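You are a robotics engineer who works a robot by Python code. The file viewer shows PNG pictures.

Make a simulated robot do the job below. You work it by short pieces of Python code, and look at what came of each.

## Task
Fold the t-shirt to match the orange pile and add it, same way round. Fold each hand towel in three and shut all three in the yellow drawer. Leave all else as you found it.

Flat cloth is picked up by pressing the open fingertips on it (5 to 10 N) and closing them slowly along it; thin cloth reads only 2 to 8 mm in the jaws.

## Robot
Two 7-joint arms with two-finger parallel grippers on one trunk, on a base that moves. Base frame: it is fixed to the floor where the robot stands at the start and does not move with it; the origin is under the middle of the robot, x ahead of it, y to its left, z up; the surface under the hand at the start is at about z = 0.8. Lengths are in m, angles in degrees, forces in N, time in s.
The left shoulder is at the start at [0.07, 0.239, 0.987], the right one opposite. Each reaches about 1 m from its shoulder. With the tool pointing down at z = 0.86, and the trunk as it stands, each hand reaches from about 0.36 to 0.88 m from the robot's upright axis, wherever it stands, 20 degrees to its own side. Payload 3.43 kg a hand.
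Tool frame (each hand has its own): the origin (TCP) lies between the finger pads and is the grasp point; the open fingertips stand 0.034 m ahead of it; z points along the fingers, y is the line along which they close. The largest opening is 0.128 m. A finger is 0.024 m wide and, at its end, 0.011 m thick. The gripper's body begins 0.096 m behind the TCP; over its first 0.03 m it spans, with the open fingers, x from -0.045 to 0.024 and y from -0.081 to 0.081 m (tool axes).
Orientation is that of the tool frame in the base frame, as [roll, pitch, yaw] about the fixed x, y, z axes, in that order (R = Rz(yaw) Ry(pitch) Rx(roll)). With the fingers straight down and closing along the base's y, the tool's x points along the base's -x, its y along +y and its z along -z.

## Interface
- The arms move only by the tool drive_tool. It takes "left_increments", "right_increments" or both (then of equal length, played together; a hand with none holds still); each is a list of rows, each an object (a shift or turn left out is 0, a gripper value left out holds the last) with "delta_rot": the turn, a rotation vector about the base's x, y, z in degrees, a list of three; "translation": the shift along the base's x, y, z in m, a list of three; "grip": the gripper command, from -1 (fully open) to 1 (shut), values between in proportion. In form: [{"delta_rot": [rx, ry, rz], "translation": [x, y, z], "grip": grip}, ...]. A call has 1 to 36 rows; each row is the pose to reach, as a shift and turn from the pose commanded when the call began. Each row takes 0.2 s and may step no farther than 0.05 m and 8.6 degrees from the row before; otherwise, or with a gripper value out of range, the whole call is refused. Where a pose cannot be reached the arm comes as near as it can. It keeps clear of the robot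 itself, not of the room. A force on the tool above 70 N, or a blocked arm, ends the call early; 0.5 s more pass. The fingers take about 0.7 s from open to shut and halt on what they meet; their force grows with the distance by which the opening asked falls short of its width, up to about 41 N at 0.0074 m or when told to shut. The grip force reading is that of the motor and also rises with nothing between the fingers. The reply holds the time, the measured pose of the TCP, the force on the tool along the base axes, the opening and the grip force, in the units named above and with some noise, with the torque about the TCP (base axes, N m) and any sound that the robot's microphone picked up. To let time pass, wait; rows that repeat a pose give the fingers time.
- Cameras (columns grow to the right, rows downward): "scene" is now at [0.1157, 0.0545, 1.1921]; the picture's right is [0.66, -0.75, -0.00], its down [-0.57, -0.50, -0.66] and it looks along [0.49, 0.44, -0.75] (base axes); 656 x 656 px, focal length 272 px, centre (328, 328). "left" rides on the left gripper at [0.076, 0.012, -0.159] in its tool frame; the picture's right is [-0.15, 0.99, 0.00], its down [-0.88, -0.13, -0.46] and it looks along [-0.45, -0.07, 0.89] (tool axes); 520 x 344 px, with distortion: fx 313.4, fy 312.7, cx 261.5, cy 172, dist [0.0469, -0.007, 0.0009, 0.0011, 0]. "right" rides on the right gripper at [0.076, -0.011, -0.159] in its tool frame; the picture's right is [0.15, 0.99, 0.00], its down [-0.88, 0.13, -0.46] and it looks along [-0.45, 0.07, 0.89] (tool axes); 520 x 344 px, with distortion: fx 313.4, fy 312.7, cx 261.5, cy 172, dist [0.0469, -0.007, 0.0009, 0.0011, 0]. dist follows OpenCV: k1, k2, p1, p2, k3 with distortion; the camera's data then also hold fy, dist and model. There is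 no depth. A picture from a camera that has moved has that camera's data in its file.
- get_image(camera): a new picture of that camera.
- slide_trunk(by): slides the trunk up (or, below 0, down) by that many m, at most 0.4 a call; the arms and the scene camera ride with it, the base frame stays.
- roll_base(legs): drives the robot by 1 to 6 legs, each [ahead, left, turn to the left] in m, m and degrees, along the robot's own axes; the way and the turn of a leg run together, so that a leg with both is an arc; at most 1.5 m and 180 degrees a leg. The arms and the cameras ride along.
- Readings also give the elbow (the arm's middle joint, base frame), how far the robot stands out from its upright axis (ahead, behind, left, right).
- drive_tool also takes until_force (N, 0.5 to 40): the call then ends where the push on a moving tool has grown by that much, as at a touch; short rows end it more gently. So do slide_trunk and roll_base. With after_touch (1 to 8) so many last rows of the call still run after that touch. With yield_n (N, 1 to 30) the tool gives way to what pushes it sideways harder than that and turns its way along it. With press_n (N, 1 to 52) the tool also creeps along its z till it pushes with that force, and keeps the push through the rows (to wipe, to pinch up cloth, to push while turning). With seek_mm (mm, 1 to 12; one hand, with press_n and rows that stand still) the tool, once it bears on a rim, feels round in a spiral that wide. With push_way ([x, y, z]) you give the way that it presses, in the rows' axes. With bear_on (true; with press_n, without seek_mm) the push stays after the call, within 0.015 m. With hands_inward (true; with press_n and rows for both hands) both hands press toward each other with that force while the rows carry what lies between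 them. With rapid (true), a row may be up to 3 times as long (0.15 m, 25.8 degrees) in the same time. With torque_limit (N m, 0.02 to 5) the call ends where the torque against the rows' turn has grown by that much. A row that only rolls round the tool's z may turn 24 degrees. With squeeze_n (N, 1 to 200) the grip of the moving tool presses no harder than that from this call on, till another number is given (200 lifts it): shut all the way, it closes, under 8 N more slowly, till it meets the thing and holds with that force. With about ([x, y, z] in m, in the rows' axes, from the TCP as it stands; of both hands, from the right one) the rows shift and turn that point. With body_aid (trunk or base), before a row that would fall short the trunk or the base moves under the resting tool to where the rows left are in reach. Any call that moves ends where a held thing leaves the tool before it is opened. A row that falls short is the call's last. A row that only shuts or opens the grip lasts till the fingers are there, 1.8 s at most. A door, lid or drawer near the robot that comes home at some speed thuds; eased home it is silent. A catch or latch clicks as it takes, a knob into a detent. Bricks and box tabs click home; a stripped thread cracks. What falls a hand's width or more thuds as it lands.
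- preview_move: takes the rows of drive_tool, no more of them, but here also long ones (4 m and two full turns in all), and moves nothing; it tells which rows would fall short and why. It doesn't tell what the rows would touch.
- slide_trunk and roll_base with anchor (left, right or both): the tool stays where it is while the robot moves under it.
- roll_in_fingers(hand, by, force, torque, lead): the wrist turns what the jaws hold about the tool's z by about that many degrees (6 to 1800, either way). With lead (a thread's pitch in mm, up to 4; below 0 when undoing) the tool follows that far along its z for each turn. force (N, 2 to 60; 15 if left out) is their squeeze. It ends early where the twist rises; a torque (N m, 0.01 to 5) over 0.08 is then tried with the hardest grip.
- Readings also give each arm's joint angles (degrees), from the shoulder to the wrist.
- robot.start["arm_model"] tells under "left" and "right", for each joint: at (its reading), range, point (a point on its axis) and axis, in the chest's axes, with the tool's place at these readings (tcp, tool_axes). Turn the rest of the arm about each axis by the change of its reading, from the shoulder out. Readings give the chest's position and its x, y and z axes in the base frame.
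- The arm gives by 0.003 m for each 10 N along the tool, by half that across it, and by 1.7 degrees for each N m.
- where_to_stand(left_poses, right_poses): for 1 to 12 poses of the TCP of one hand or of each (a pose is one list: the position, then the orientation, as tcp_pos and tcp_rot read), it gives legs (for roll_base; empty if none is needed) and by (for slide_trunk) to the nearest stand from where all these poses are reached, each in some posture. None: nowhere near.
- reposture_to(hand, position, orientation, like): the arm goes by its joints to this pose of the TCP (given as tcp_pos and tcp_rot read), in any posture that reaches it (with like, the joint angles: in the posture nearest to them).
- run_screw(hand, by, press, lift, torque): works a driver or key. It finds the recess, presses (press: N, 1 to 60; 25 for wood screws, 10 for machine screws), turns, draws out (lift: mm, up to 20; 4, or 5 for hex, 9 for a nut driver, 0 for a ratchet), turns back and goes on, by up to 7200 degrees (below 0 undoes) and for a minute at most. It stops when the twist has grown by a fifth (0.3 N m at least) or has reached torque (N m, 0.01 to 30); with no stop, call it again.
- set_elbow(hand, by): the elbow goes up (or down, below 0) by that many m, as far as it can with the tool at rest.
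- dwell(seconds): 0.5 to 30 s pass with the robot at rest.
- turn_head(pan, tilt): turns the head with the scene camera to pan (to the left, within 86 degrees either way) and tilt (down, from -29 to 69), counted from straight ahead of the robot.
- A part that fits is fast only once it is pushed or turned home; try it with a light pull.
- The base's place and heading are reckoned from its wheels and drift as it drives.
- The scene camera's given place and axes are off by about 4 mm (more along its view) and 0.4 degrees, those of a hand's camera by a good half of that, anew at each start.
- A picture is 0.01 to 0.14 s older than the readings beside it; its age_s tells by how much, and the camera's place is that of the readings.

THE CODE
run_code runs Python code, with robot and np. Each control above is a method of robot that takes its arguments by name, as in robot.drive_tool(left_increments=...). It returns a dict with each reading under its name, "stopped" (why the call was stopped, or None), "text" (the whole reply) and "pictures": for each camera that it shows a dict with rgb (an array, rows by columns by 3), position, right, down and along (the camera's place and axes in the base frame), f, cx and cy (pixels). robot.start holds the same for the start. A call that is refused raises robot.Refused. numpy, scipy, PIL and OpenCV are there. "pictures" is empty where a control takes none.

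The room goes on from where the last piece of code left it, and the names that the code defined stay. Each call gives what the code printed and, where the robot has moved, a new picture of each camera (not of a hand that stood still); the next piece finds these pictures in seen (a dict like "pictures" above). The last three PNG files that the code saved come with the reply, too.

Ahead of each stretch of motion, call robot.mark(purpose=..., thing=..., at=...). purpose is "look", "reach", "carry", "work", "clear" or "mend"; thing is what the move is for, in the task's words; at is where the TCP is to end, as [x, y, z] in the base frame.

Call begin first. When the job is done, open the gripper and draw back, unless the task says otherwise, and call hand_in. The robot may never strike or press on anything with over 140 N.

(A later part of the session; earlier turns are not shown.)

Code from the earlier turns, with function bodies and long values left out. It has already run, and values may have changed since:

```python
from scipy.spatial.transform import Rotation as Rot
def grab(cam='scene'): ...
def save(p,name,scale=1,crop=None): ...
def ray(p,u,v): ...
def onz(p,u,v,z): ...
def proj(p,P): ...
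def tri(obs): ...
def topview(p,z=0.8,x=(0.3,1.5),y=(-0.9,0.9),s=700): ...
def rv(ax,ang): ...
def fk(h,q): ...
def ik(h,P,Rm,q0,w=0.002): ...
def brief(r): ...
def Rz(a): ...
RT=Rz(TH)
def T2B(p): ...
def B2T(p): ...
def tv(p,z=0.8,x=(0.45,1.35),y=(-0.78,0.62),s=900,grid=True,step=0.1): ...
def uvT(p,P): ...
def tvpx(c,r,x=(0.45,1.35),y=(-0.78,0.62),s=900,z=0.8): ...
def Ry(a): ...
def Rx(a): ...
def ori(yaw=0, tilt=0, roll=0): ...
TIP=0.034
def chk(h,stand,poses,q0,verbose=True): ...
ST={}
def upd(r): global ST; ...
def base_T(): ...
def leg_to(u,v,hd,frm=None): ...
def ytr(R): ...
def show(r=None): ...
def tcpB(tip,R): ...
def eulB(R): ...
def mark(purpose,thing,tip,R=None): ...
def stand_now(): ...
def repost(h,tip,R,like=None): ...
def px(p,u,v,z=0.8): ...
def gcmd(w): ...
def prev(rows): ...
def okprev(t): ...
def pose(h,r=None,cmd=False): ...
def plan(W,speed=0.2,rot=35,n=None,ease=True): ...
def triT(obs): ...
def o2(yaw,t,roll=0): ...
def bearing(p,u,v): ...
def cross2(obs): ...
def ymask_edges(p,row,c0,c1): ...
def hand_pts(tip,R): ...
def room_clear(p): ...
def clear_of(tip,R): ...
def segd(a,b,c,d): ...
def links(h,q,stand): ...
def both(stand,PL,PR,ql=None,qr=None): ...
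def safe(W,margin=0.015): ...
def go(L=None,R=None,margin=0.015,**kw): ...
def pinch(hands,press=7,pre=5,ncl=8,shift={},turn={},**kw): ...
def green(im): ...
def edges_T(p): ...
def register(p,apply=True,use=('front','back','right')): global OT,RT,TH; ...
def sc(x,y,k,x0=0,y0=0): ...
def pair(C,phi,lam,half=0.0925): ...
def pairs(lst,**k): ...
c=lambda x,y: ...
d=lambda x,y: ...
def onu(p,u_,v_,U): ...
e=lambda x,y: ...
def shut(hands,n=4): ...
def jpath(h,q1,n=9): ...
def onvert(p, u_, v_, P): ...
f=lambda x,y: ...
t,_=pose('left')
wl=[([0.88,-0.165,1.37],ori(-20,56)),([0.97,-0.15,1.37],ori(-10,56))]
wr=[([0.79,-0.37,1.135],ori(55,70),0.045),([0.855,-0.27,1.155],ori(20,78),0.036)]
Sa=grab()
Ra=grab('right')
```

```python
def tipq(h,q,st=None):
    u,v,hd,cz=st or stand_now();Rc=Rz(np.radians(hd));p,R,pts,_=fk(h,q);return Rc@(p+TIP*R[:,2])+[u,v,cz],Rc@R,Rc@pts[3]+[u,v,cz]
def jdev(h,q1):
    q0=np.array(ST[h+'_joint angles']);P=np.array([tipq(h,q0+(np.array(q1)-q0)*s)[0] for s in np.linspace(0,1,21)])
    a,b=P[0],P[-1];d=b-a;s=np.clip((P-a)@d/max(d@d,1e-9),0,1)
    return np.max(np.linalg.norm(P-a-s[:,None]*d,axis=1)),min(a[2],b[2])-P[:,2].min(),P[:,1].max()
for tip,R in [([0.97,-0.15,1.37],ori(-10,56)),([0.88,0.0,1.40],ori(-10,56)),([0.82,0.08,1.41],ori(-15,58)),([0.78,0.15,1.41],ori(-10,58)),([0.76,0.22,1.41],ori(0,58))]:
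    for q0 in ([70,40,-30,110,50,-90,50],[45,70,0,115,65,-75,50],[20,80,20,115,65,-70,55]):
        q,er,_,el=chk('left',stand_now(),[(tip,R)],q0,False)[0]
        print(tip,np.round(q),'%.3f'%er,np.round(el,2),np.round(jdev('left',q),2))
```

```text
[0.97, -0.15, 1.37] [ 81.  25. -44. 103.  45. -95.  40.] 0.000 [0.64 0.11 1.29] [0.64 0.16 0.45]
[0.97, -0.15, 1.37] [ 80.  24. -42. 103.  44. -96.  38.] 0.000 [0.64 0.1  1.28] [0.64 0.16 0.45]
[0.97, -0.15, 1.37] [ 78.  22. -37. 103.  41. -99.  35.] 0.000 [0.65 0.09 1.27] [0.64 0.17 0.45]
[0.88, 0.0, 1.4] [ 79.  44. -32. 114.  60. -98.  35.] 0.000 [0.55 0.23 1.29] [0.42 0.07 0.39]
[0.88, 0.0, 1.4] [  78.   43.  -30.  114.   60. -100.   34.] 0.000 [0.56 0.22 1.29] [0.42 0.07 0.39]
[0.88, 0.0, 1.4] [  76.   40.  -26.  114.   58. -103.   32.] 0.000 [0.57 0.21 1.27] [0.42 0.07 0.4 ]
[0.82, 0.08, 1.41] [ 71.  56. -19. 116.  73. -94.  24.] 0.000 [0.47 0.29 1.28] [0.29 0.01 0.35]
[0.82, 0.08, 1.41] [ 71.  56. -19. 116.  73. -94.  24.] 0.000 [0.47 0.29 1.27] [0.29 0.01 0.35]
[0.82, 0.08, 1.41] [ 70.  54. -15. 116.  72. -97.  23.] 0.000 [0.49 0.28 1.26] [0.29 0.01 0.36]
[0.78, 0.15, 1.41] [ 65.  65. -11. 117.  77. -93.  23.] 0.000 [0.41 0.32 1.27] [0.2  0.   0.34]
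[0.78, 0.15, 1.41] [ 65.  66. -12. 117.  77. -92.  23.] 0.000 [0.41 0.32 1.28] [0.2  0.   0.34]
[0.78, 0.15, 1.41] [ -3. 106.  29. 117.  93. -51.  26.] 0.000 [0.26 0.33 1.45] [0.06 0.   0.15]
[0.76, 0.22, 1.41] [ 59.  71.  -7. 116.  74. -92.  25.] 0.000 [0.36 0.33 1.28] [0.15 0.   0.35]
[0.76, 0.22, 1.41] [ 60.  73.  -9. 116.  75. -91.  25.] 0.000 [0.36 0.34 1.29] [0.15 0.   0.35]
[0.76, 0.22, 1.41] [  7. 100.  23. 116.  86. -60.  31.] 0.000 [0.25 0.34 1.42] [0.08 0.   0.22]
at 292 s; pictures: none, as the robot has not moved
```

```python
mark('mend','white hand towel',[0.97,-0.15,1.37],ori(-10,56))
repost('left',[0.77,0.20,1.42],ori(-3,58),[60,69,-6,116,74,-94,24]);show()
go(L=[([0.90,0.02,1.41],ori(-8,57)),([0.97,-0.15,1.37],ori(-10,56))],speed=0.15,hold=3)
Sa=grab();Ra=grab('right');save(Sa,'a.png',6,(230,170,410,390));save(Ra,'b.png',2.5)
```

```text
t=296.6 stop=None base=[ 0.205 -0.322  3.863] cz=1.323
  l tip=[0.77 0.2  1.42] ytr=[-2.8 57.7 -0.3] F=[ 0.5 -0.   0.5] w=0.0038 gf=41.1 q=[14, 118, 2, 115, 100, -38, 27] elb=[0.21 0.29 1.53]
  r tip=[ 0.855 -0.27   1.155] ytr=[20.2 78.1 -0.1] F=[ 1.2 -0.6 -4.8] w=0.0351 gf=0.0 q=[43, 19, -58, 131, -11, -83, 52] elb=[ 0.59 -0.65  1.03]
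t=301.6 stop=None base=[ 0.205 -0.322  3.863] cz=1.323
  l tip=[ 0.97  -0.15   1.371] ytr=[-10.3  56.2   0.2] F=[-0.3  0.1  0.4] w=0.0038 gf=41.3 q=[-50, 146, 64, 104, 70, -50, 70] elb=[0.53 0.15 1.55]
  r tip=[ 0.855 -0.27   1.155] ytr=[20.3 78.1 -0.1] F=[ 0.9 -0.4 -4.8] w=0.0351 gf=0.1 q=[43, 18, -58, 131, -11, -84, 51] elb=[ 0.59 -0.65  1.03]
at 303 s; pictures: scene, a.png, b.png
```

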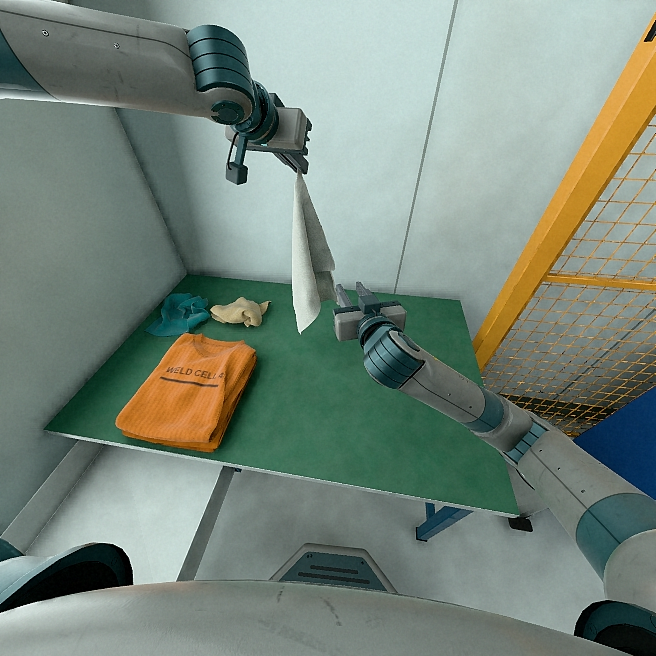

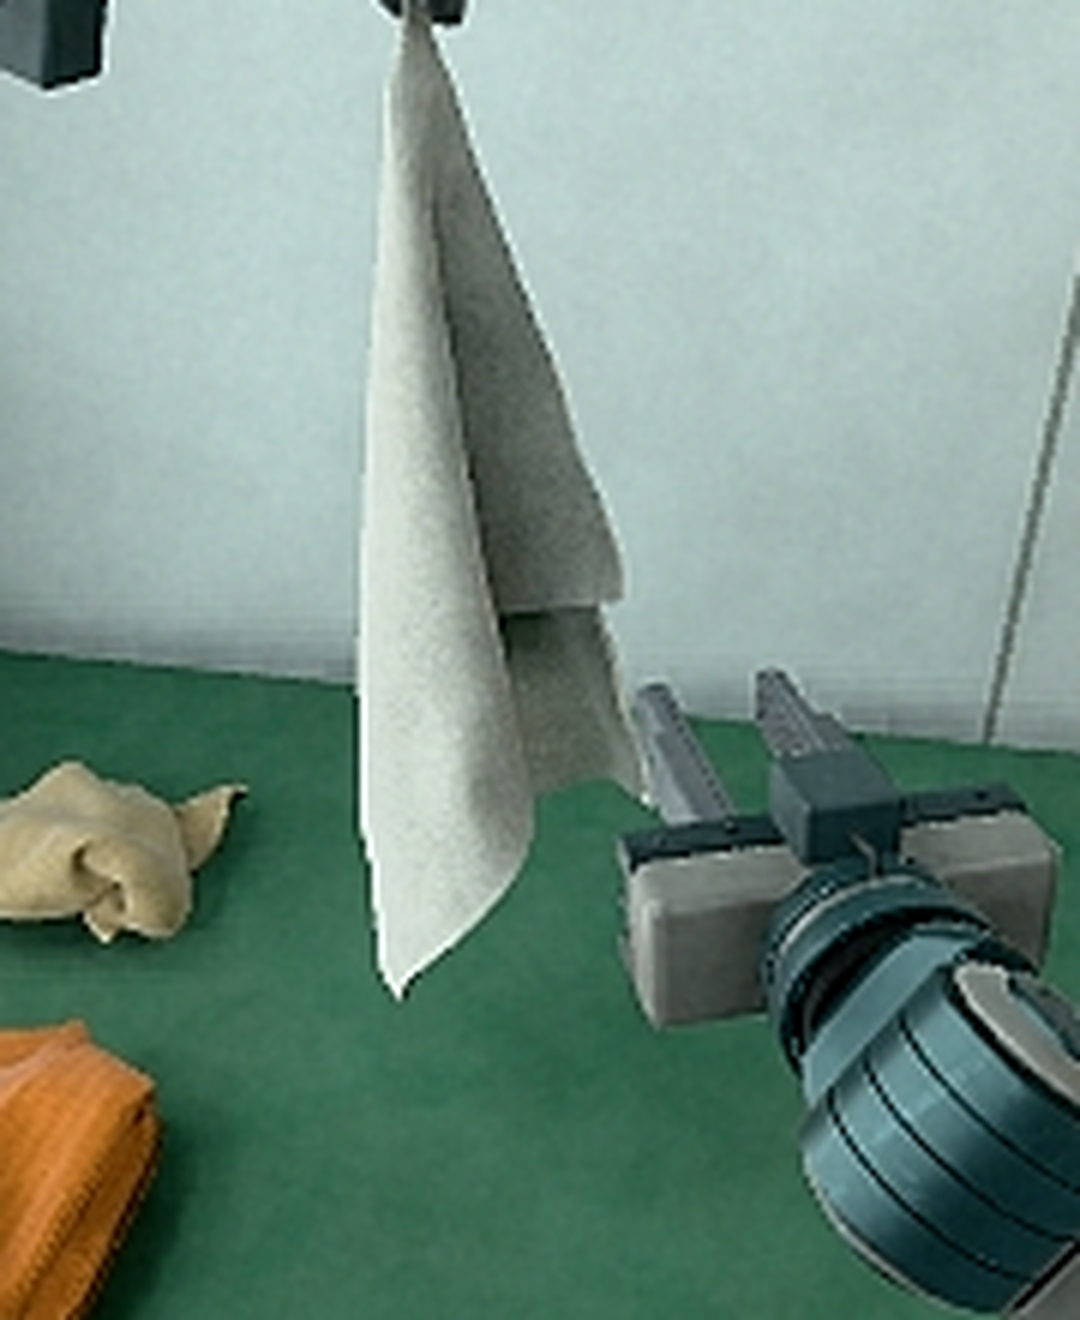

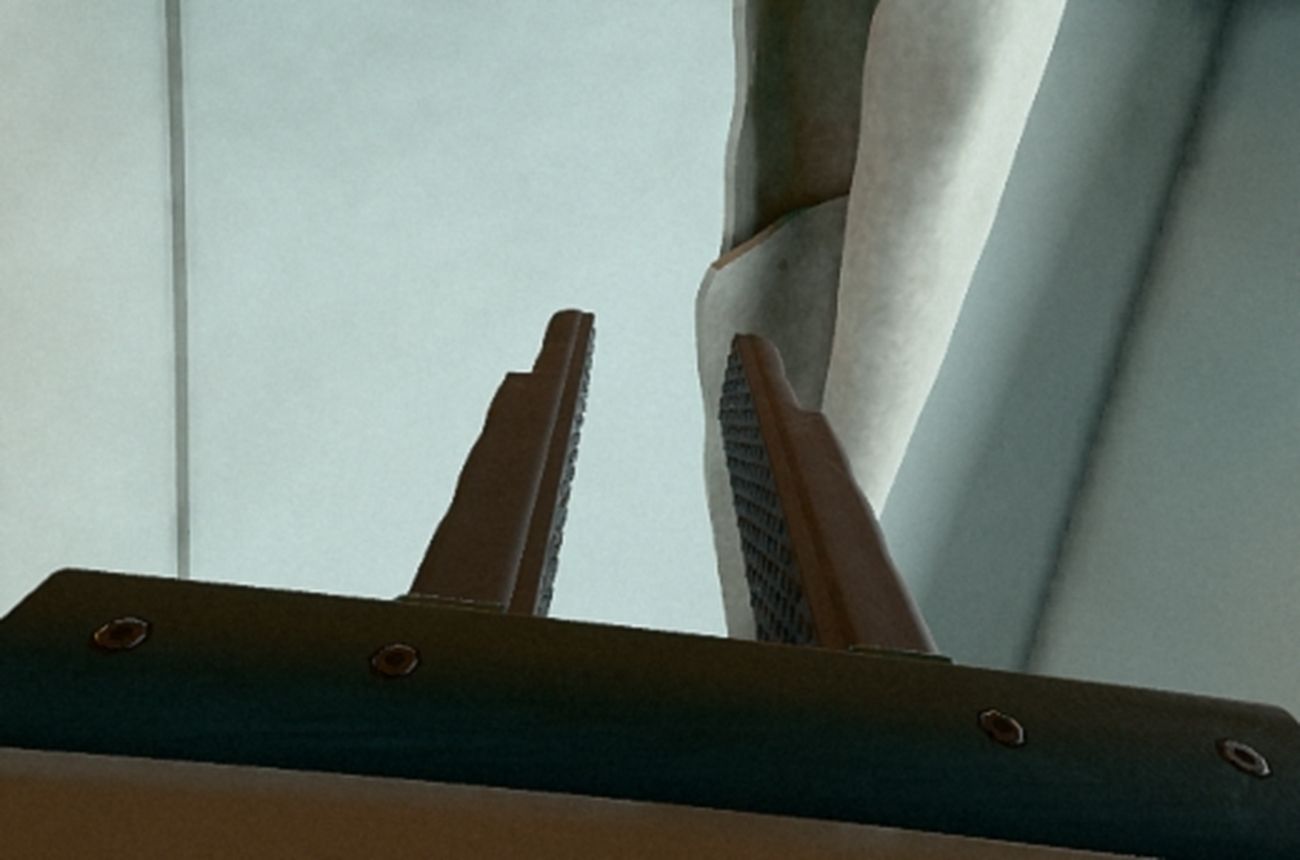

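```python
def jdev2(h,q0,q1):
    q0=np.array(q0,float);P=np.array([tipq(h,q0+(np.array(q1)-q0)*s)[0] for s in np.linspace(0,1,21)])
    a,b=P[0],P[-1];d=b-a;s=np.clip((P-a)@d/max(d@d,1e-9),0,1)
    return np.max(np.linalg.norm(P-a-s[:,None]*d,axis=1)),min(a[2],b[2])-P[:,2].min(),P[:,1].max()
for tip,R in [([0.78,0.2,1.40],ori(-3,58)),([0.80,0.24,1.39],ori(-3,58)),([0.82,0.2,1.39],ori(-8,58))]:
    path=[(np.array([0.97,-0.15,1.37])+(np.array(tip)-[0.97,-0.15,1.37])*s,R) for s in np.linspace(0.2,1,5)]
    qa,_,_,el=chk('left',stand_now(),path,ST['left_joint angles'],False)[-1];print('via',tip,np.round(qa),np.round(el,2))
    for t2 in (tip,[0.85,0.1,1.40]):
      for q0 in ([60,65,-15,116,74,-94,24],):
        q,er,_,el=chk('left',stand_now(),[(t2,R)],q0,False)[0]
        print('   ',t2,np.round(q),np.round(el,2),np.round(jdev2('left',qa,q),3))
```

```text
via [0.78, 0.2, 1.4] [-30.  97.  62. 115.  84. -64.  29.] [0.28 0.34 1.39]
    [0.78, 0.2, 1.4] [ 60.  69. -10. 115.  73. -91.  24.] [0.38 0.33 1.27] [0.096 0.029 0.28 ]
    [0.85, 0.1, 1.4] [ 72.  53. -23. 116.  61. -98.  32.] [0.5  0.27 1.27] [0.12  0.08  0.295]
via [0.8, 0.24, 1.39] [-33.  97.  61. 109.  86. -60.  22.] [0.28 0.34 1.38]
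    [0.8, 0.24, 1.39] [ 57.  69.  -9. 109.  73. -87.  17.] [0.38 0.33 1.27] [0.098 0.029 0.319]
    [0.85, 0.1, 1.4] [ 72.  53. -23. 116.  61. -98.  32.] [0.5  0.27 1.27] [0.112 0.082 0.317]
via [0.82, 0.2, 1.39] [-35. 101.  62. 108.  89. -56.  20.] [0.3  0.34 1.4 ]
    [0.82, 0.2, 1.39] [ 61.  65. -12. 108.  73. -88.  15.] [0.41 0.32 1.26] [0.132 0.039 0.31 ]
    [0.85, 0.1, 1.4] [ 71.  54. -21. 114.  65. -95.  27.] [0.49 0.28 1.27] [0.135 0.072 0.305]
at 303 s; pictures: none, as the robot has not moved
```

```python
go(L=[([0.88,0.03,1.40],ori(-7,57)),([0.77,0.21,1.41],ori(-3,58))],speed=0.17)
q=chk('left',stand_now(),[([0.77,0.21,1.41],ori(-3,58))],[55,70,-5,116,74,-90,24])[0][0]
print(np.round(jdev('left',q),3))
```

```text
t=311.4 stop=None base=[ 0.205 -0.322  3.863] cz=1.323
  l tip=[0.77  0.21  1.409] ytr=[-3.2 58.1  0.2] F=[-0.1 -0.6  0.3] w=0.0038 gf=41.1 q=[-23, 96, 58, 116, 86, -66, 27] elb=[0.27 0.35 1.38]
  r tip=[ 0.855 -0.27   1.155] ytr=[20.3 78.1 -0.1] F=[ 0.7 -0.4 -4.7] w=0.0351 gf=0.0 q=[43, 19, -58, 131, -11, -83, 52] elb=[ 0.59 -0.65  1.03]
l [0.77 0.21 1.41] [ 60.  69.  -7. 115.  75. -92.  22.] err 0.000 0.0 elb [0.38 0.33 1.28]
[0.083 0.026 0.278]
at 312 s; pictures: scene, left
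```

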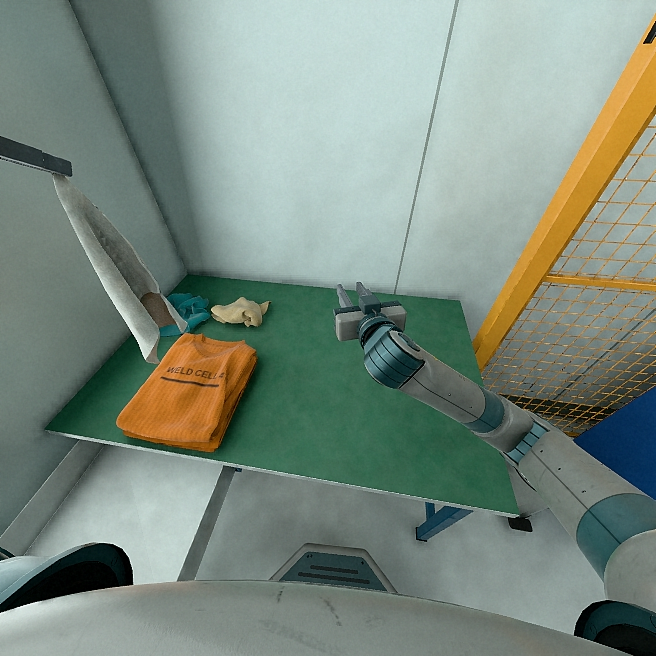

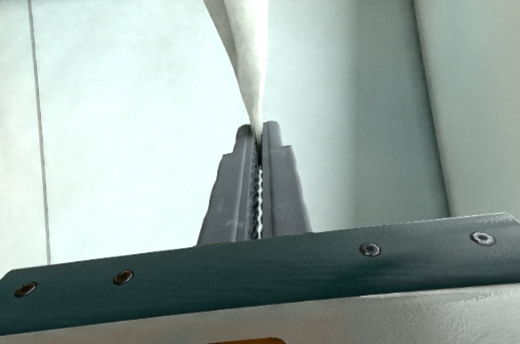

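```python
try:
    repost('left',[0.77,0.21,1.41],ori(-3,58),q);show()
except robot.Refused as e: print('refused',e)
```

```text
t=318.2 stop=None base=[ 0.205 -0.322  3.863] cz=1.323
  l tip=[0.77  0.21  1.409] ytr=[-3.  57.8  0.3] F=[ 0.1 -0.1  0.6] w=0.0038 gf=41.0 q=[12, 107, 12, 115, 93, -50, 27] elb=[0.23 0.33 1.46]
  r tip=[ 0.856 -0.27   1.155] ytr=[20.2 78.1 -0.1] F=[ 1.  -0.8 -4.9] w=0.0351 gf=0.0 q=[43, 19, -58, 131, -11, -83, 52] elb=[ 0.59 -0.65  1.03]
at 319 s; pictures: scene
```

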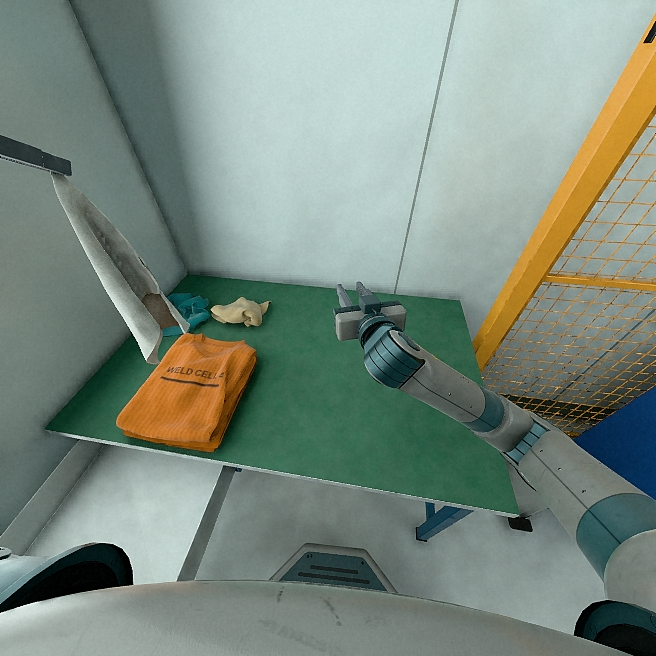

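```python
def sim(h,wps,q0=None,st=None,step=0.03):
    from scipy.spatial.transform import Slerp
    st=st or stand_now();q=np.array(ST[h+'_joint angles'] if q0 is None else q0,float);t0,R0,_=tipq(h,q,st)
    for wp in wps:
        t1=np.array(wp[0],float);R1=wp[1];n=int(max(np.linalg.norm(t1-t0)/step,np.degrees(Rot.from_matrix(R1@R0.T).magnitude())/6,1))+1
        sl=Slerp([0,1],Rot.from_matrix(np.array([R0,R1])))
        o=chk(h,st,[(t0+(t1-t0)*s,sl(s).as_matrix()) for s in np.linspace(0,1,n+1)[1:]],q,False)
        q=o[-1][0];print('  ',h[0],np.round(t1,2),np.round(q).astype(int),'err %.3f'%max(a[1] for a in o),'elb',np.round(o[-1][3],2),'max v %.2f'%max(a[3][1] for a in o))
        t0,R0=t1,R1
    return q
for wps in ([([0.80,0.24,1.40],ori(-3,95)),([0.9,0.05,1.39],ori(-8,90)),([0.97,-0.15,1.37],ori(-10,70))],
            [([0.80,0.28,1.40],ori(-3,110)),([0.9,0.05,1.39],ori(-8,100)),([0.97,-0.15,1.37],ori(-10,70))],
            [([0.84,0.28,1.39],ori(10,115)),([0.92,0.05,1.39],ori(0,100)),([0.97,-0.15,1.37],ori(-10,70))]):
    print('path');sim('left',wps)
print('trunk up');st=stand_now()
q_=ST['left_joint angles']
for cz in (1.37,1.41,1.455): q_=chk('left',st[:3]+(cz,),[pose('left')],q_)[0][0]
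sim('left',[([0.80,0.24,1.40],ori(-3,85)),([0.9,0.05,1.39],ori(-8,80)),([0.97,-0.15,1.37],ori(-10,60))],q_,st[:3]+(1.455,))
```

```text
path
   l [0.8  0.24 1.4 ] [ 11  61  26 122  55 -44  17] err 0.000 elb [0.3  0.31 1.14] max v 0.35
   l [0.9  0.05 1.39] [ 45  44 -10 125  34 -64  28] err 0.000 elb [0.48 0.23 1.13] max v 0.30
   l [ 0.97 -0.15  1.37] [ 68  21 -32 112  27 -91  33] err 0.000 elb [0.63 0.08 1.2 ] max v 0.22
path
   l [0.8  0.28 1.4 ] [ 101   96 -103  115  -63  -24  150] err 0.000 elb [0.21 0.35 1.31] max v 0.35
   l [0.9  0.05 1.39] [ 104   71 -104  125  -14  -44  105] err 0.000 elb [0.4  0.32 1.36] max v 0.35
   l [ 0.97 -0.15  1.37] [ 122   38 -111  112   41  -53   86] err 0.000 elb [0.55 0.18 1.5 ] max v 0.31
path
   l [0.84 0.28 1.39] [ 17  44  18 115  19 -25  24] err 0.000 elb [0.35 0.23 1.04] max v 0.35
   l [0.92 0.05 1.39] [ 40  32  -7 125  14 -59  25] err 0.000 elb [0.5  0.16 1.06] max v 0.23
   l [ 0.97 -0.15  1.37] [ 65  16 -25 112  24 -94  26] err 0.000 elb [0.64 0.05 1.17] max v 0.15
trunk up
l [0.77 0.21 1.41] [ 14. 102.   7. 118.  85. -50.  30.] err 0.000 0.0 elb [0.24 0.34 1.47]
l [0.77 0.21 1.41] [ 21.  98.  -3. 121.  79. -49.  32.] err 0.000 0.0 elb [0.23 0.34 1.48]
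l [0.77 0.21 1.41] [ 24. 100. -16. 123.  72. -41.  37.] err 0.000 0.0 elb [0.23 0.34 1.53]
   l [0.8  0.24 1.4 ] [ 62  97 -71 122 -12 -19 103] err 0.000 elb [0.21 0.35 1.48] max v 0.35
   l [0.9  0.05 1.39] [ 70  70 -69 125  16 -45  72] err 0.000 elb [0.4  0.32 1.41] max v 0.35
   l [ 0.97 -0.15  1.37] [ 85  39 -75 112  39 -71  63] err 0.000 elb [0.59 0.19 1.43] max v 0.31
at 319 s; pictures: none, as the robot has not moved
```

```python
go(L=[([0.815,0.255,1.40],ori(2,100))],speed=0.12,rot=25)
if ST['left_joint angles'][1]<80:
    go(L=[([0.9,0.05,1.39],ori(-6,88)),([0.97,-0.15,1.37],ori(-10,58))],speed=0.15,rot=25,hold=3)
Sa=grab();Ra=grab('right');save(Sa,'a.png',6,(230,170,410,390));save(Ra,'b.png',2.5)
```

```text
t=323.6 stop=None base=[ 0.205 -0.322  3.863] cz=1.323
  l tip=[0.815 0.255 1.401] ytr=[  1.7 100.1  -0.2] F=[0.4 0.1 0.6] w=0.0038 gf=41.3 q=[15, 56, 23, 122, 44, -42, 20] elb=[0.32 0.29 1.11]
  r tip=[ 0.855 -0.27   1.155] ytr=[20.2 78.1 -0.1] F=[ 0.8 -0.4 -4.9] w=0.0351 gf=0.0 q=[43, 19, -58, 131, -11, -83, 52] elb=[ 0.59 -0.65  1.03]
t=328.5 stop=None base=[ 0.205 -0.322  3.863] cz=1.323
  l tip=[ 0.97  -0.151  1.37 ] ytr=[-9.8 58.2  0.2] F=[-0.1  0.   0. ] w=0.0038 gf=41.2 q=[76, 20, -34, 106, 37, -101, 34] elb=[0.65 0.08 1.25]
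  r tip=[ 0.856 -0.271  1.155] ytr=[20.3 78.1 -0. ] F=[ 1.1 -0.5 -5.3] w=0.0351 gf=0.1 q=[43, 18, -58, 131, -12, -84, 51] elb=[ 0.59 -0.65  1.03]
at 330 s; pictures: scene, left, a.png, b.png
```

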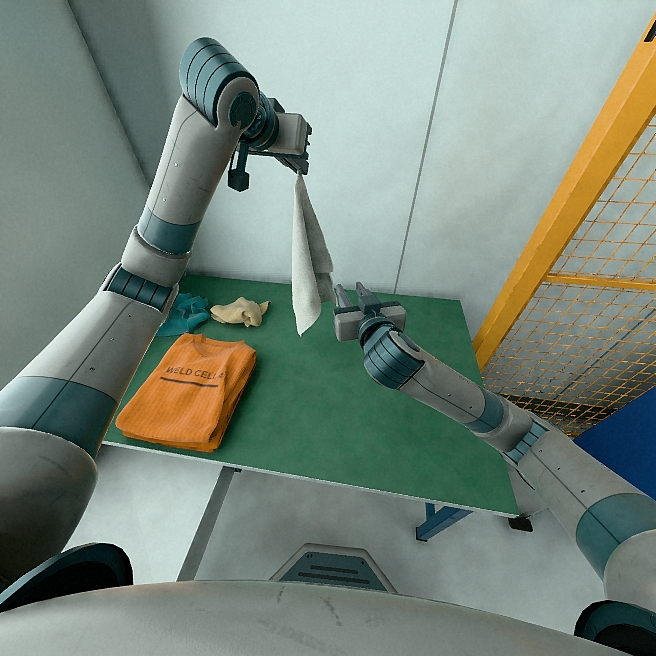

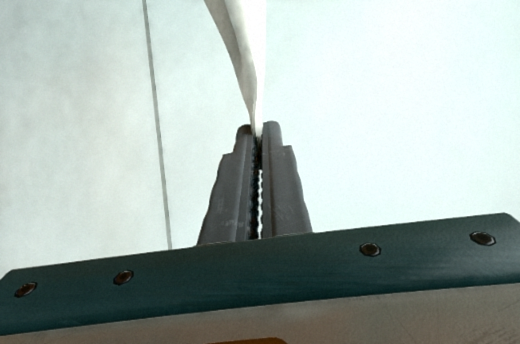

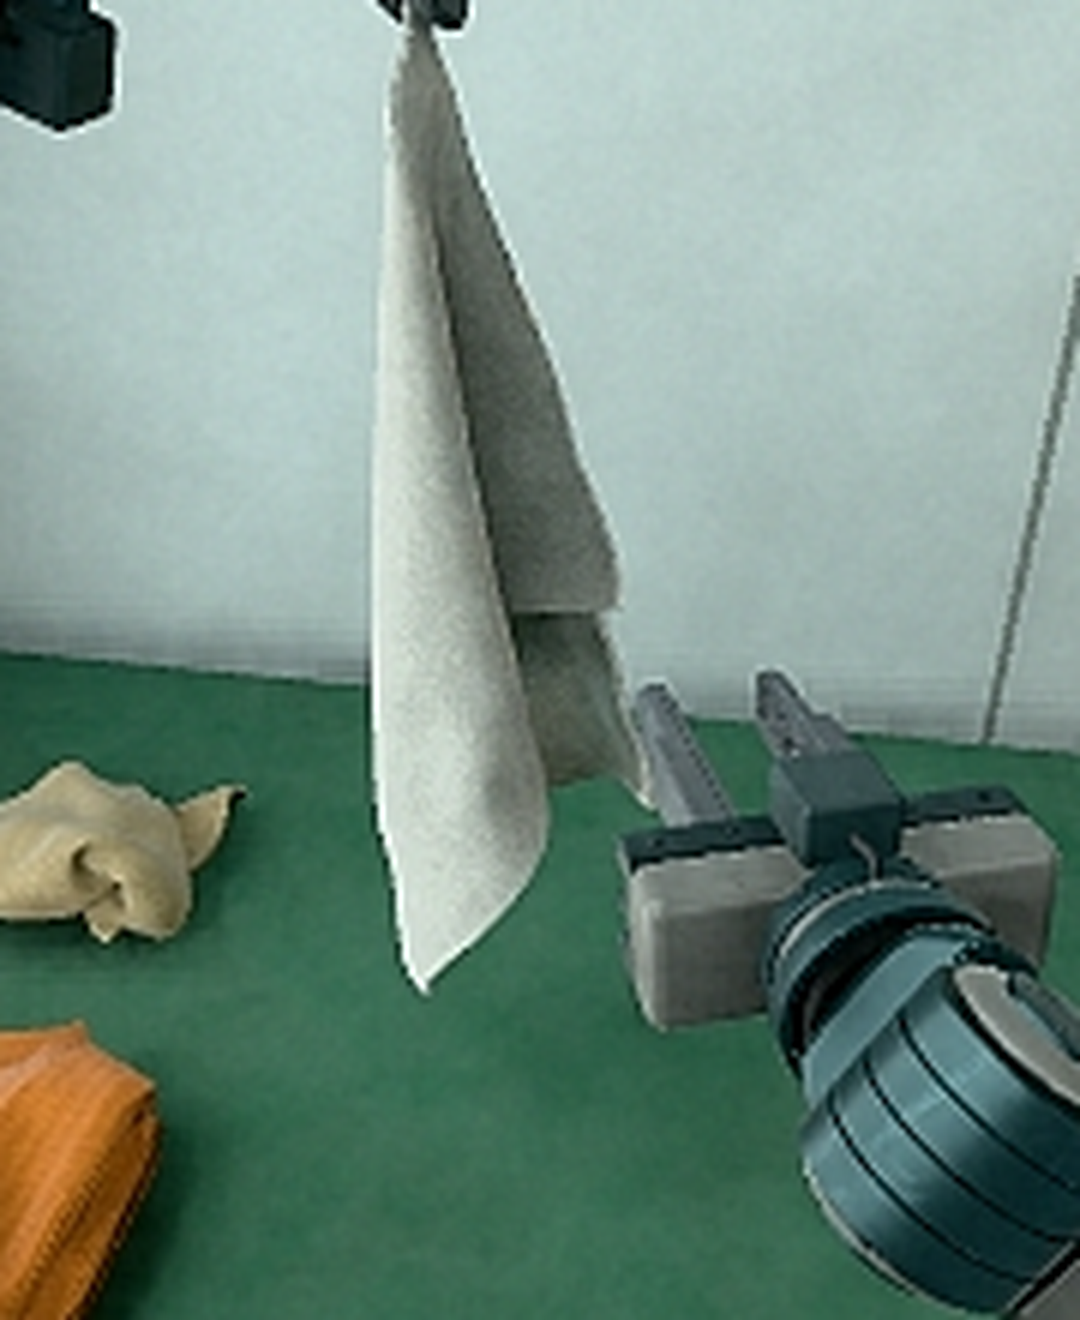

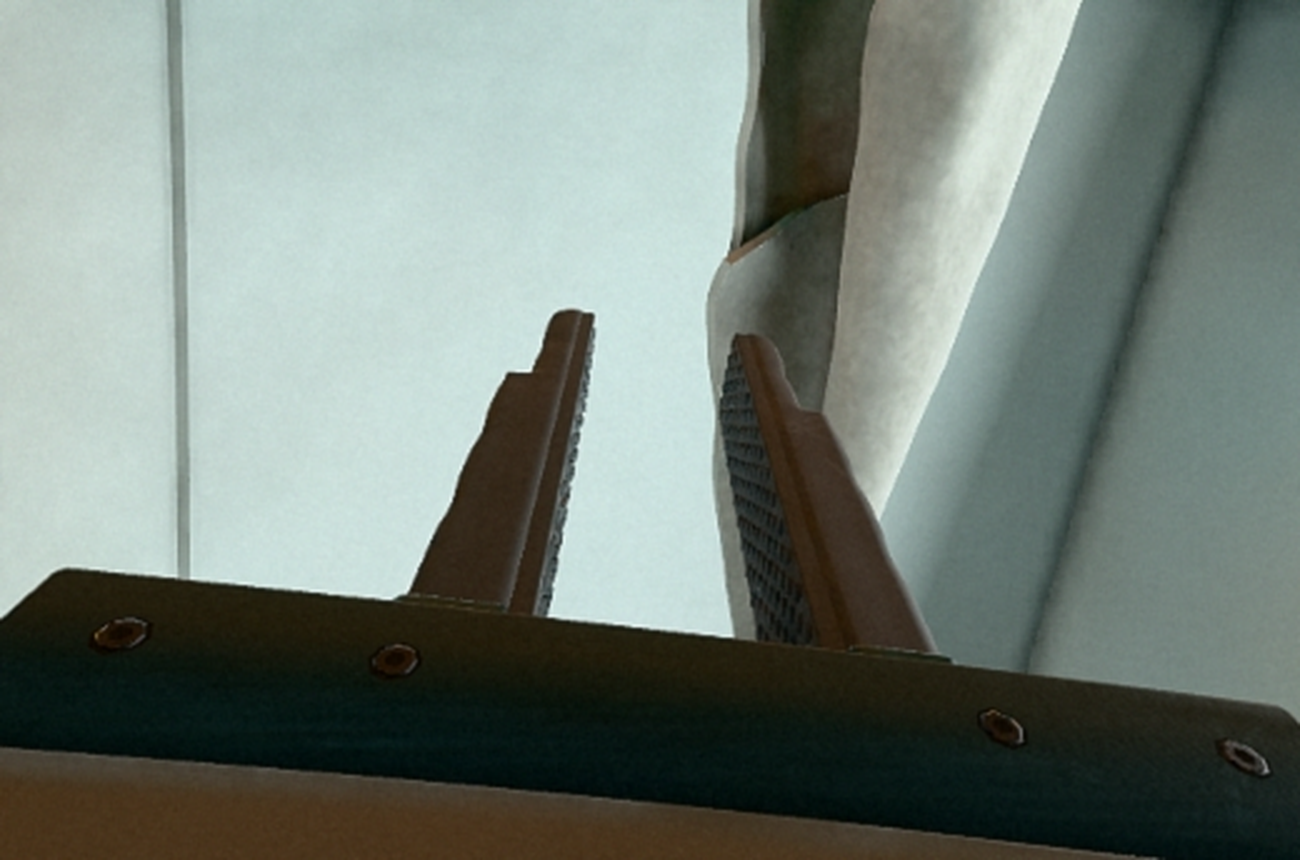

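```python
Sa=grab();Ra=grab('right')
save(Sa,'a.png',14,(300,235,365,320));save(Ra,'b.png',7,(250,40,380,190))
```

```text
at 335 s; pictures: a.png, b.png
```

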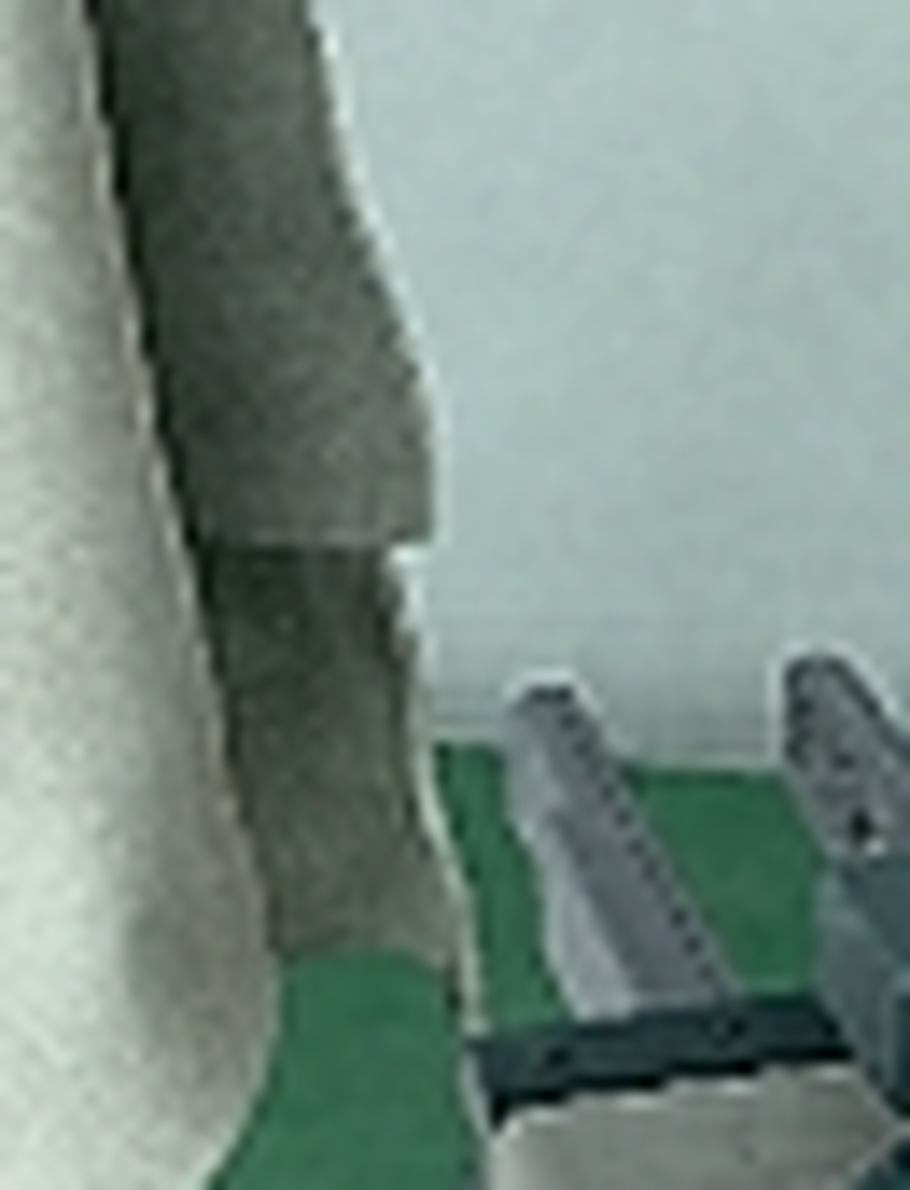

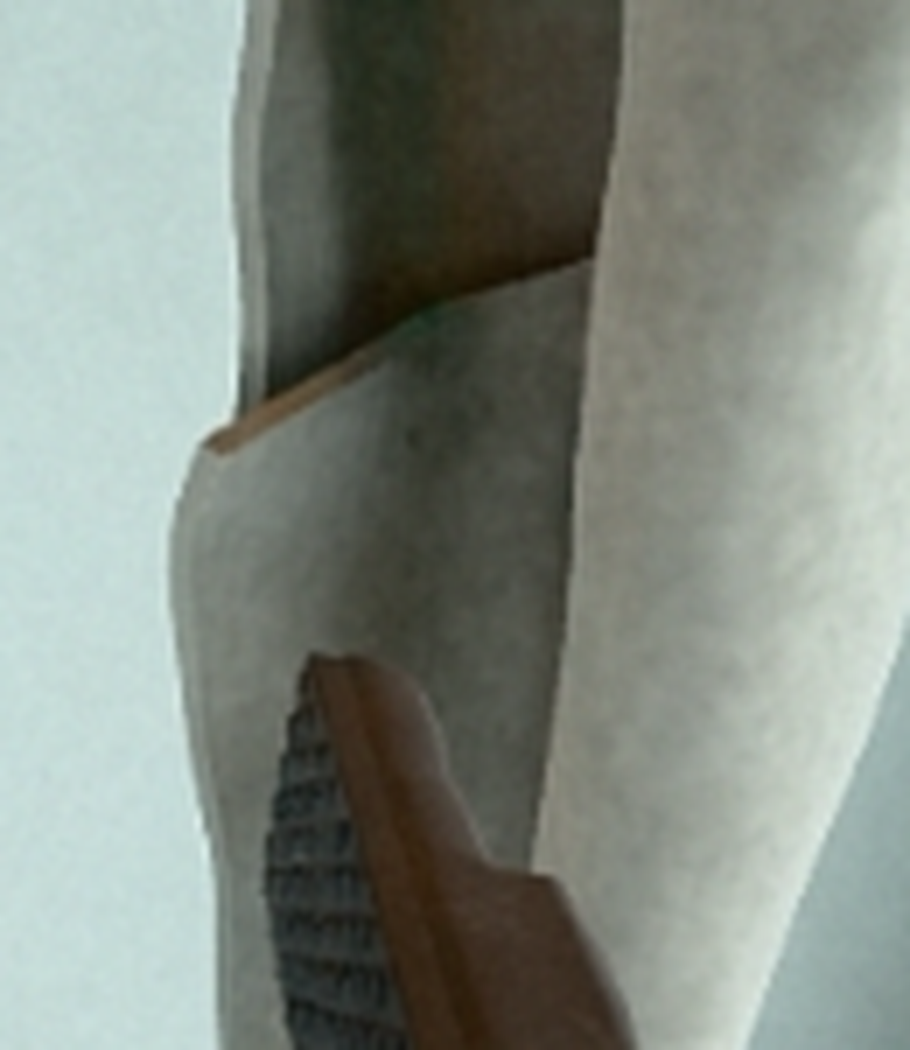

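```python
B,er=triT([(Sa,*sc(433,541,14,300,235)),(Ra,*sc(208,445,7,250,40))]);print(B,er)
def curve_pt(p1,uv1,p2,poly):
    # point on ray uv1 of p1 whose picture in p2 lies on the polyline poly
    o,dd=ray(p1,*uv1);ts=np.arange(0.1,1.2,0.0005);X=o+ts[:,None]*dd;U=proj(p2,X)
    poly=np.array(poly,float);pts=np.concatenate([a+(b-a)*np.linspace(0,1,40)[:,None] for a,b in zip(poly[:-1],poly[1:])])
    D=np.linalg.norm(U[:,None]-pts[None],axis=2).min(1);i=D.argmin();return np.round(B2T(X[i]),4),round(D[i],2)
poly=[sc(433,541,14,300,235),sc(320,546,14,300,235),sc(200,545,14,300,235)]
for a in [(320,378),(430,315),(520,280),(590,258)]: print(curve_pt(Ra,sc(*a,7,250,40),Sa,poly))
print(pose('right')[0],B2T(Ra['position']))
```

```text
[ 0.9373 -0.2208  1.1309] [array([ 0.9, -0.5]), array([ 2.7, -0.7])]
(array([ 0.9462, -0.2039,  1.1213]), np.float64(0.07))
(array([ 0.9585, -0.1811,  1.1103]), np.float64(0.08))
(array([ 0.9618, -0.165 ,  1.1032]), np.float64(1.55))
(array([ 0.9556, -0.1578,  1.0989]), np.float64(5.32))
[ 0.8557 -0.2706  1.155 ] [ 0.6667 -0.3525  1.1203]
at 335 s; pictures: none, as the robot has not moved
```

```python
Bc=np.array([0.938,-0.2235,1.131]);dirn=np.array([np.cos(np.radians(45)),np.sin(np.radians(45)),0])
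Rg=ori(45,82);tipg=Bc+0.007*np.array([0.47,0.88,0])+0.007*dirn+[0,0,0.006]
mark('reach','white hand towel',tipg,Rg)
go(R=[(tipg-0.035*Rg[:,2],Rg,0.03)],speed=0.07,rot=20)
Sa=grab();Ra=grab('right')
save(Sa,'a.png',12,(300,235,385,320));save(Ra,'b.png',5,(170,40,380,220))
```

```text
t=338.5 stop=None base=[ 0.205 -0.322  3.863] cz=1.323
  l tip=[ 0.971 -0.151  1.37 ] ytr=[-9.9 58.3  0.2] F=[-0.2  0.4  0. ] w=0.0038 gf=40.5 q=[76, 20, -34, 106, 37, -101, 34] elb=[0.65 0.08 1.25]
  r tip=[ 0.922 -0.236  1.141] ytr=[45.1 81.9 -0.1] F=[ 1.2 -0.9 -5. ] w=0.0293 gf=0.0 q=[50, 30, -60, 114, 12, -38, 46] elb=[ 0.61 -0.73  1.09]
at 339 s; pictures: scene, right, a.png, b.png
```

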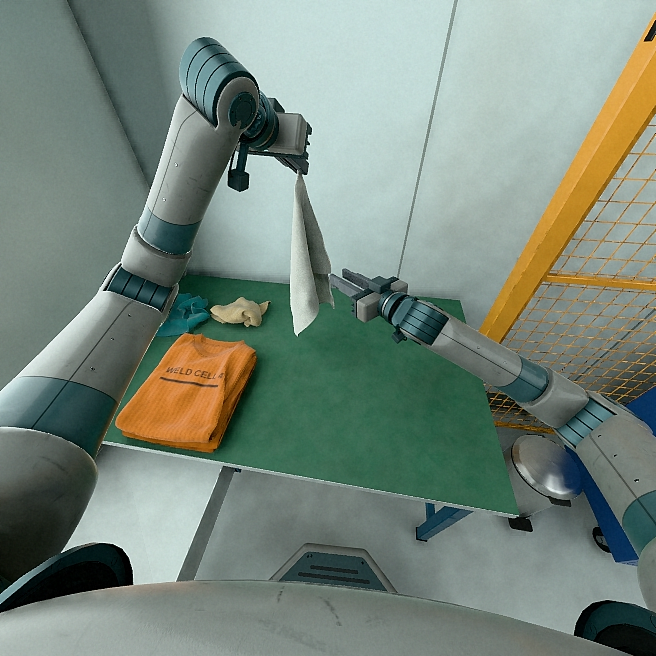

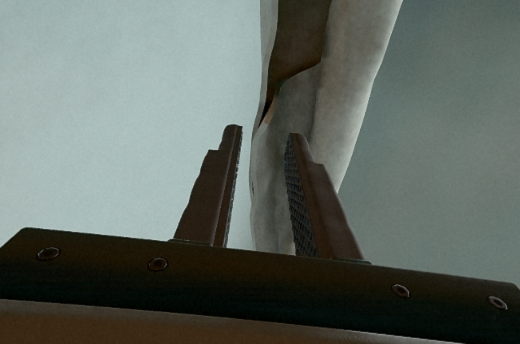

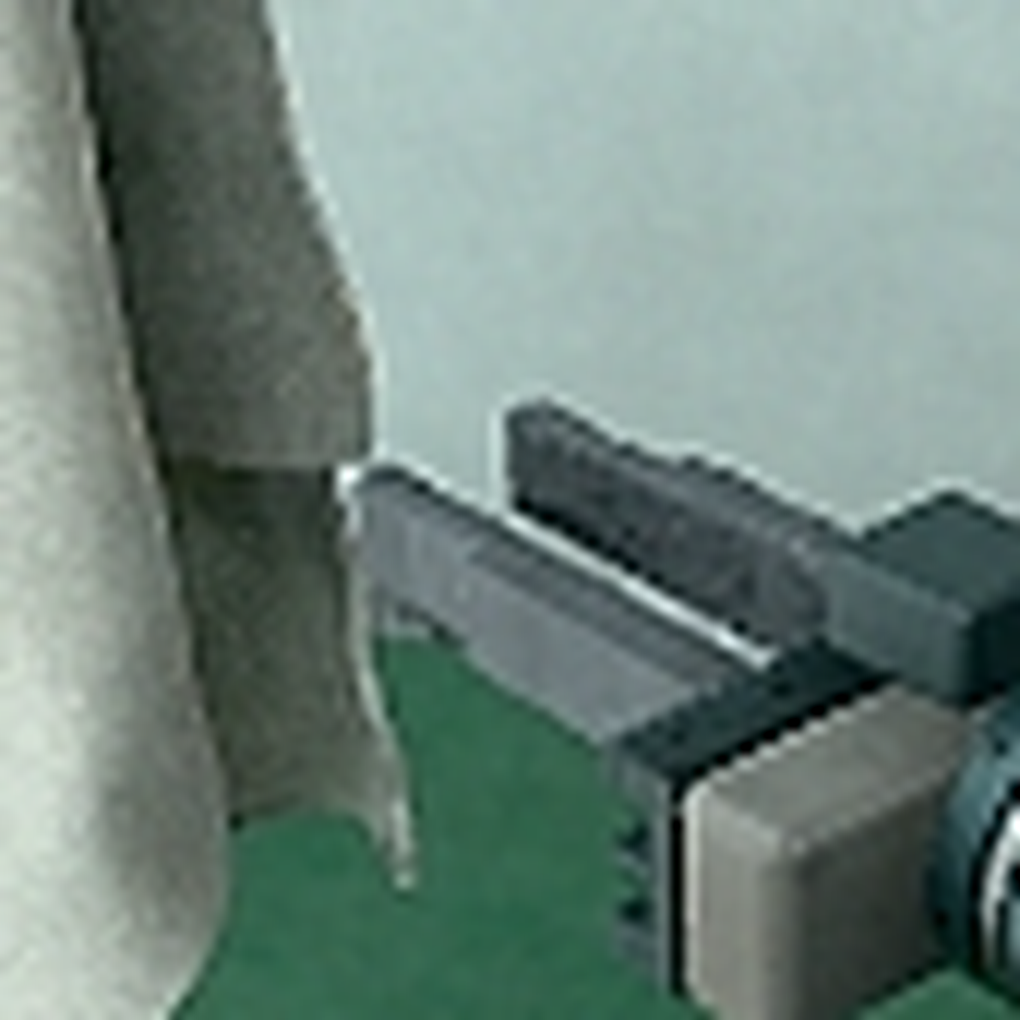

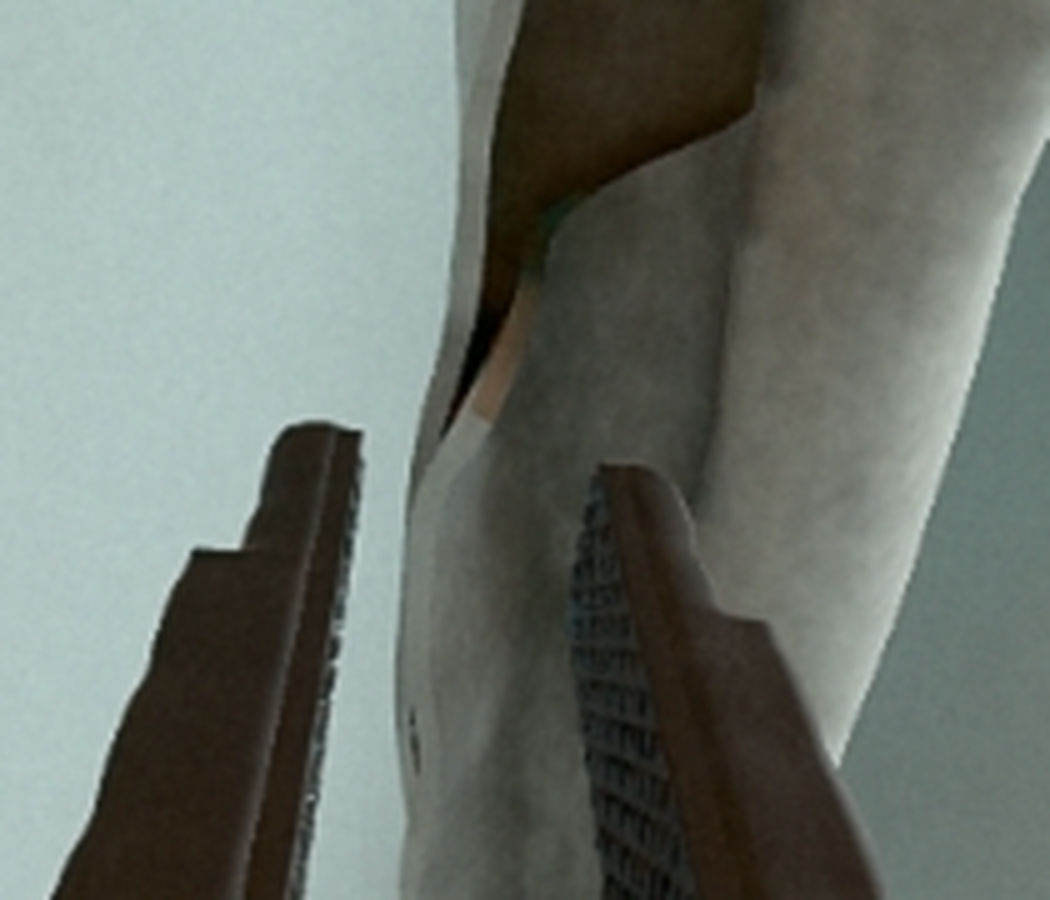

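```python
t,R=pose('right');w=ST['right_width']
# outer finger's inner upper tip corner, and inner finger's outer lower corner, as the head camera should see them
for loc,obs in [([-0.012,-w/2,0],(503,412)),([0.012,-w/2,0],(508,505)),([0.012,w/2+0.011,0],(372,595))]:
    print(uvT(Sa,t+R@np.array(loc))-np.array(sc(*obs,12,300,235)))
Bn,er=triT([(Sa,*sc(370,462,12,300,235)),(Ra,*sc(482,420,5,170,40))]);print(Bn,er,'in tool',R.T@(Bn-t))
```

```text
[-0.7176 -1.7223]
[-0.6188 -0.9526]
[-1.891  -3.0044]
[ 0.9352 -0.2192  1.1315] [array([ 0.1, -0.1]), array([ 0.5, -0.3])] in tool [0.0061 0.0028 0.0227]
at 339 s; pictures: none, as the robot has not moved
```

```python
go(R=[(t+R@np.array([-0.002,0.003,0.037]),R)],speed=0.05,quiet=True)
shut(['right'],3)
t,R=pose('right')
mark('work','white hand towel',[0.95,-0.32,1.17],R)
go(R=[(t+[0.0,-0.08,0.035],R)],speed=0.1)
Sa=grab();save(Sa,'a.png',5,(230,170,450,390))
```

```text
t=341.7 stop=None base=[ 0.205 -0.322  3.863] cz=1.323
  l tip=[ 0.971 -0.151  1.37 ] ytr=[-9.9 58.3  0.2] F=[-0.3 -0.  -0.1] w=0.0038 gf=40.9 q=[76, 20, -34, 106, 37, -101, 34] elb=[0.65 0.08 1.25]
  r tip=[ 0.946 -0.208  1.137] ytr=[45.  81.8  0. ] F=[ 0.9 -1.3 -5.5] w=0.0026 gf=41.2 q=[52, 26, -61, 108, 12, -37, 45] elb=[ 0.62 -0.7   1.09]
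t=343.8 stop=None base=[ 0.205 -0.322  3.863] cz=1.323
  l tip=[ 0.971 -0.152  1.37 ] ytr=[-10.   58.2   0.2] F=[-0.1 -0.5 -0.6] w=0.0038 gf=41.0 q=[76, 20, -34, 106, 37, -101, 34] elb=[0.65 0.08 1.25]
  r tip=[ 0.946 -0.288  1.172] ytr=[45.2 81.8  0. ] F=[ 1.4 -0.  -5.1] w=0.0026 gf=41.3 q=[55, 37, -60, 113, 20, -34, 45] elb=[ 0.61 -0.77  1.13]
at 345 s; pictures: scene, right, a.png
```

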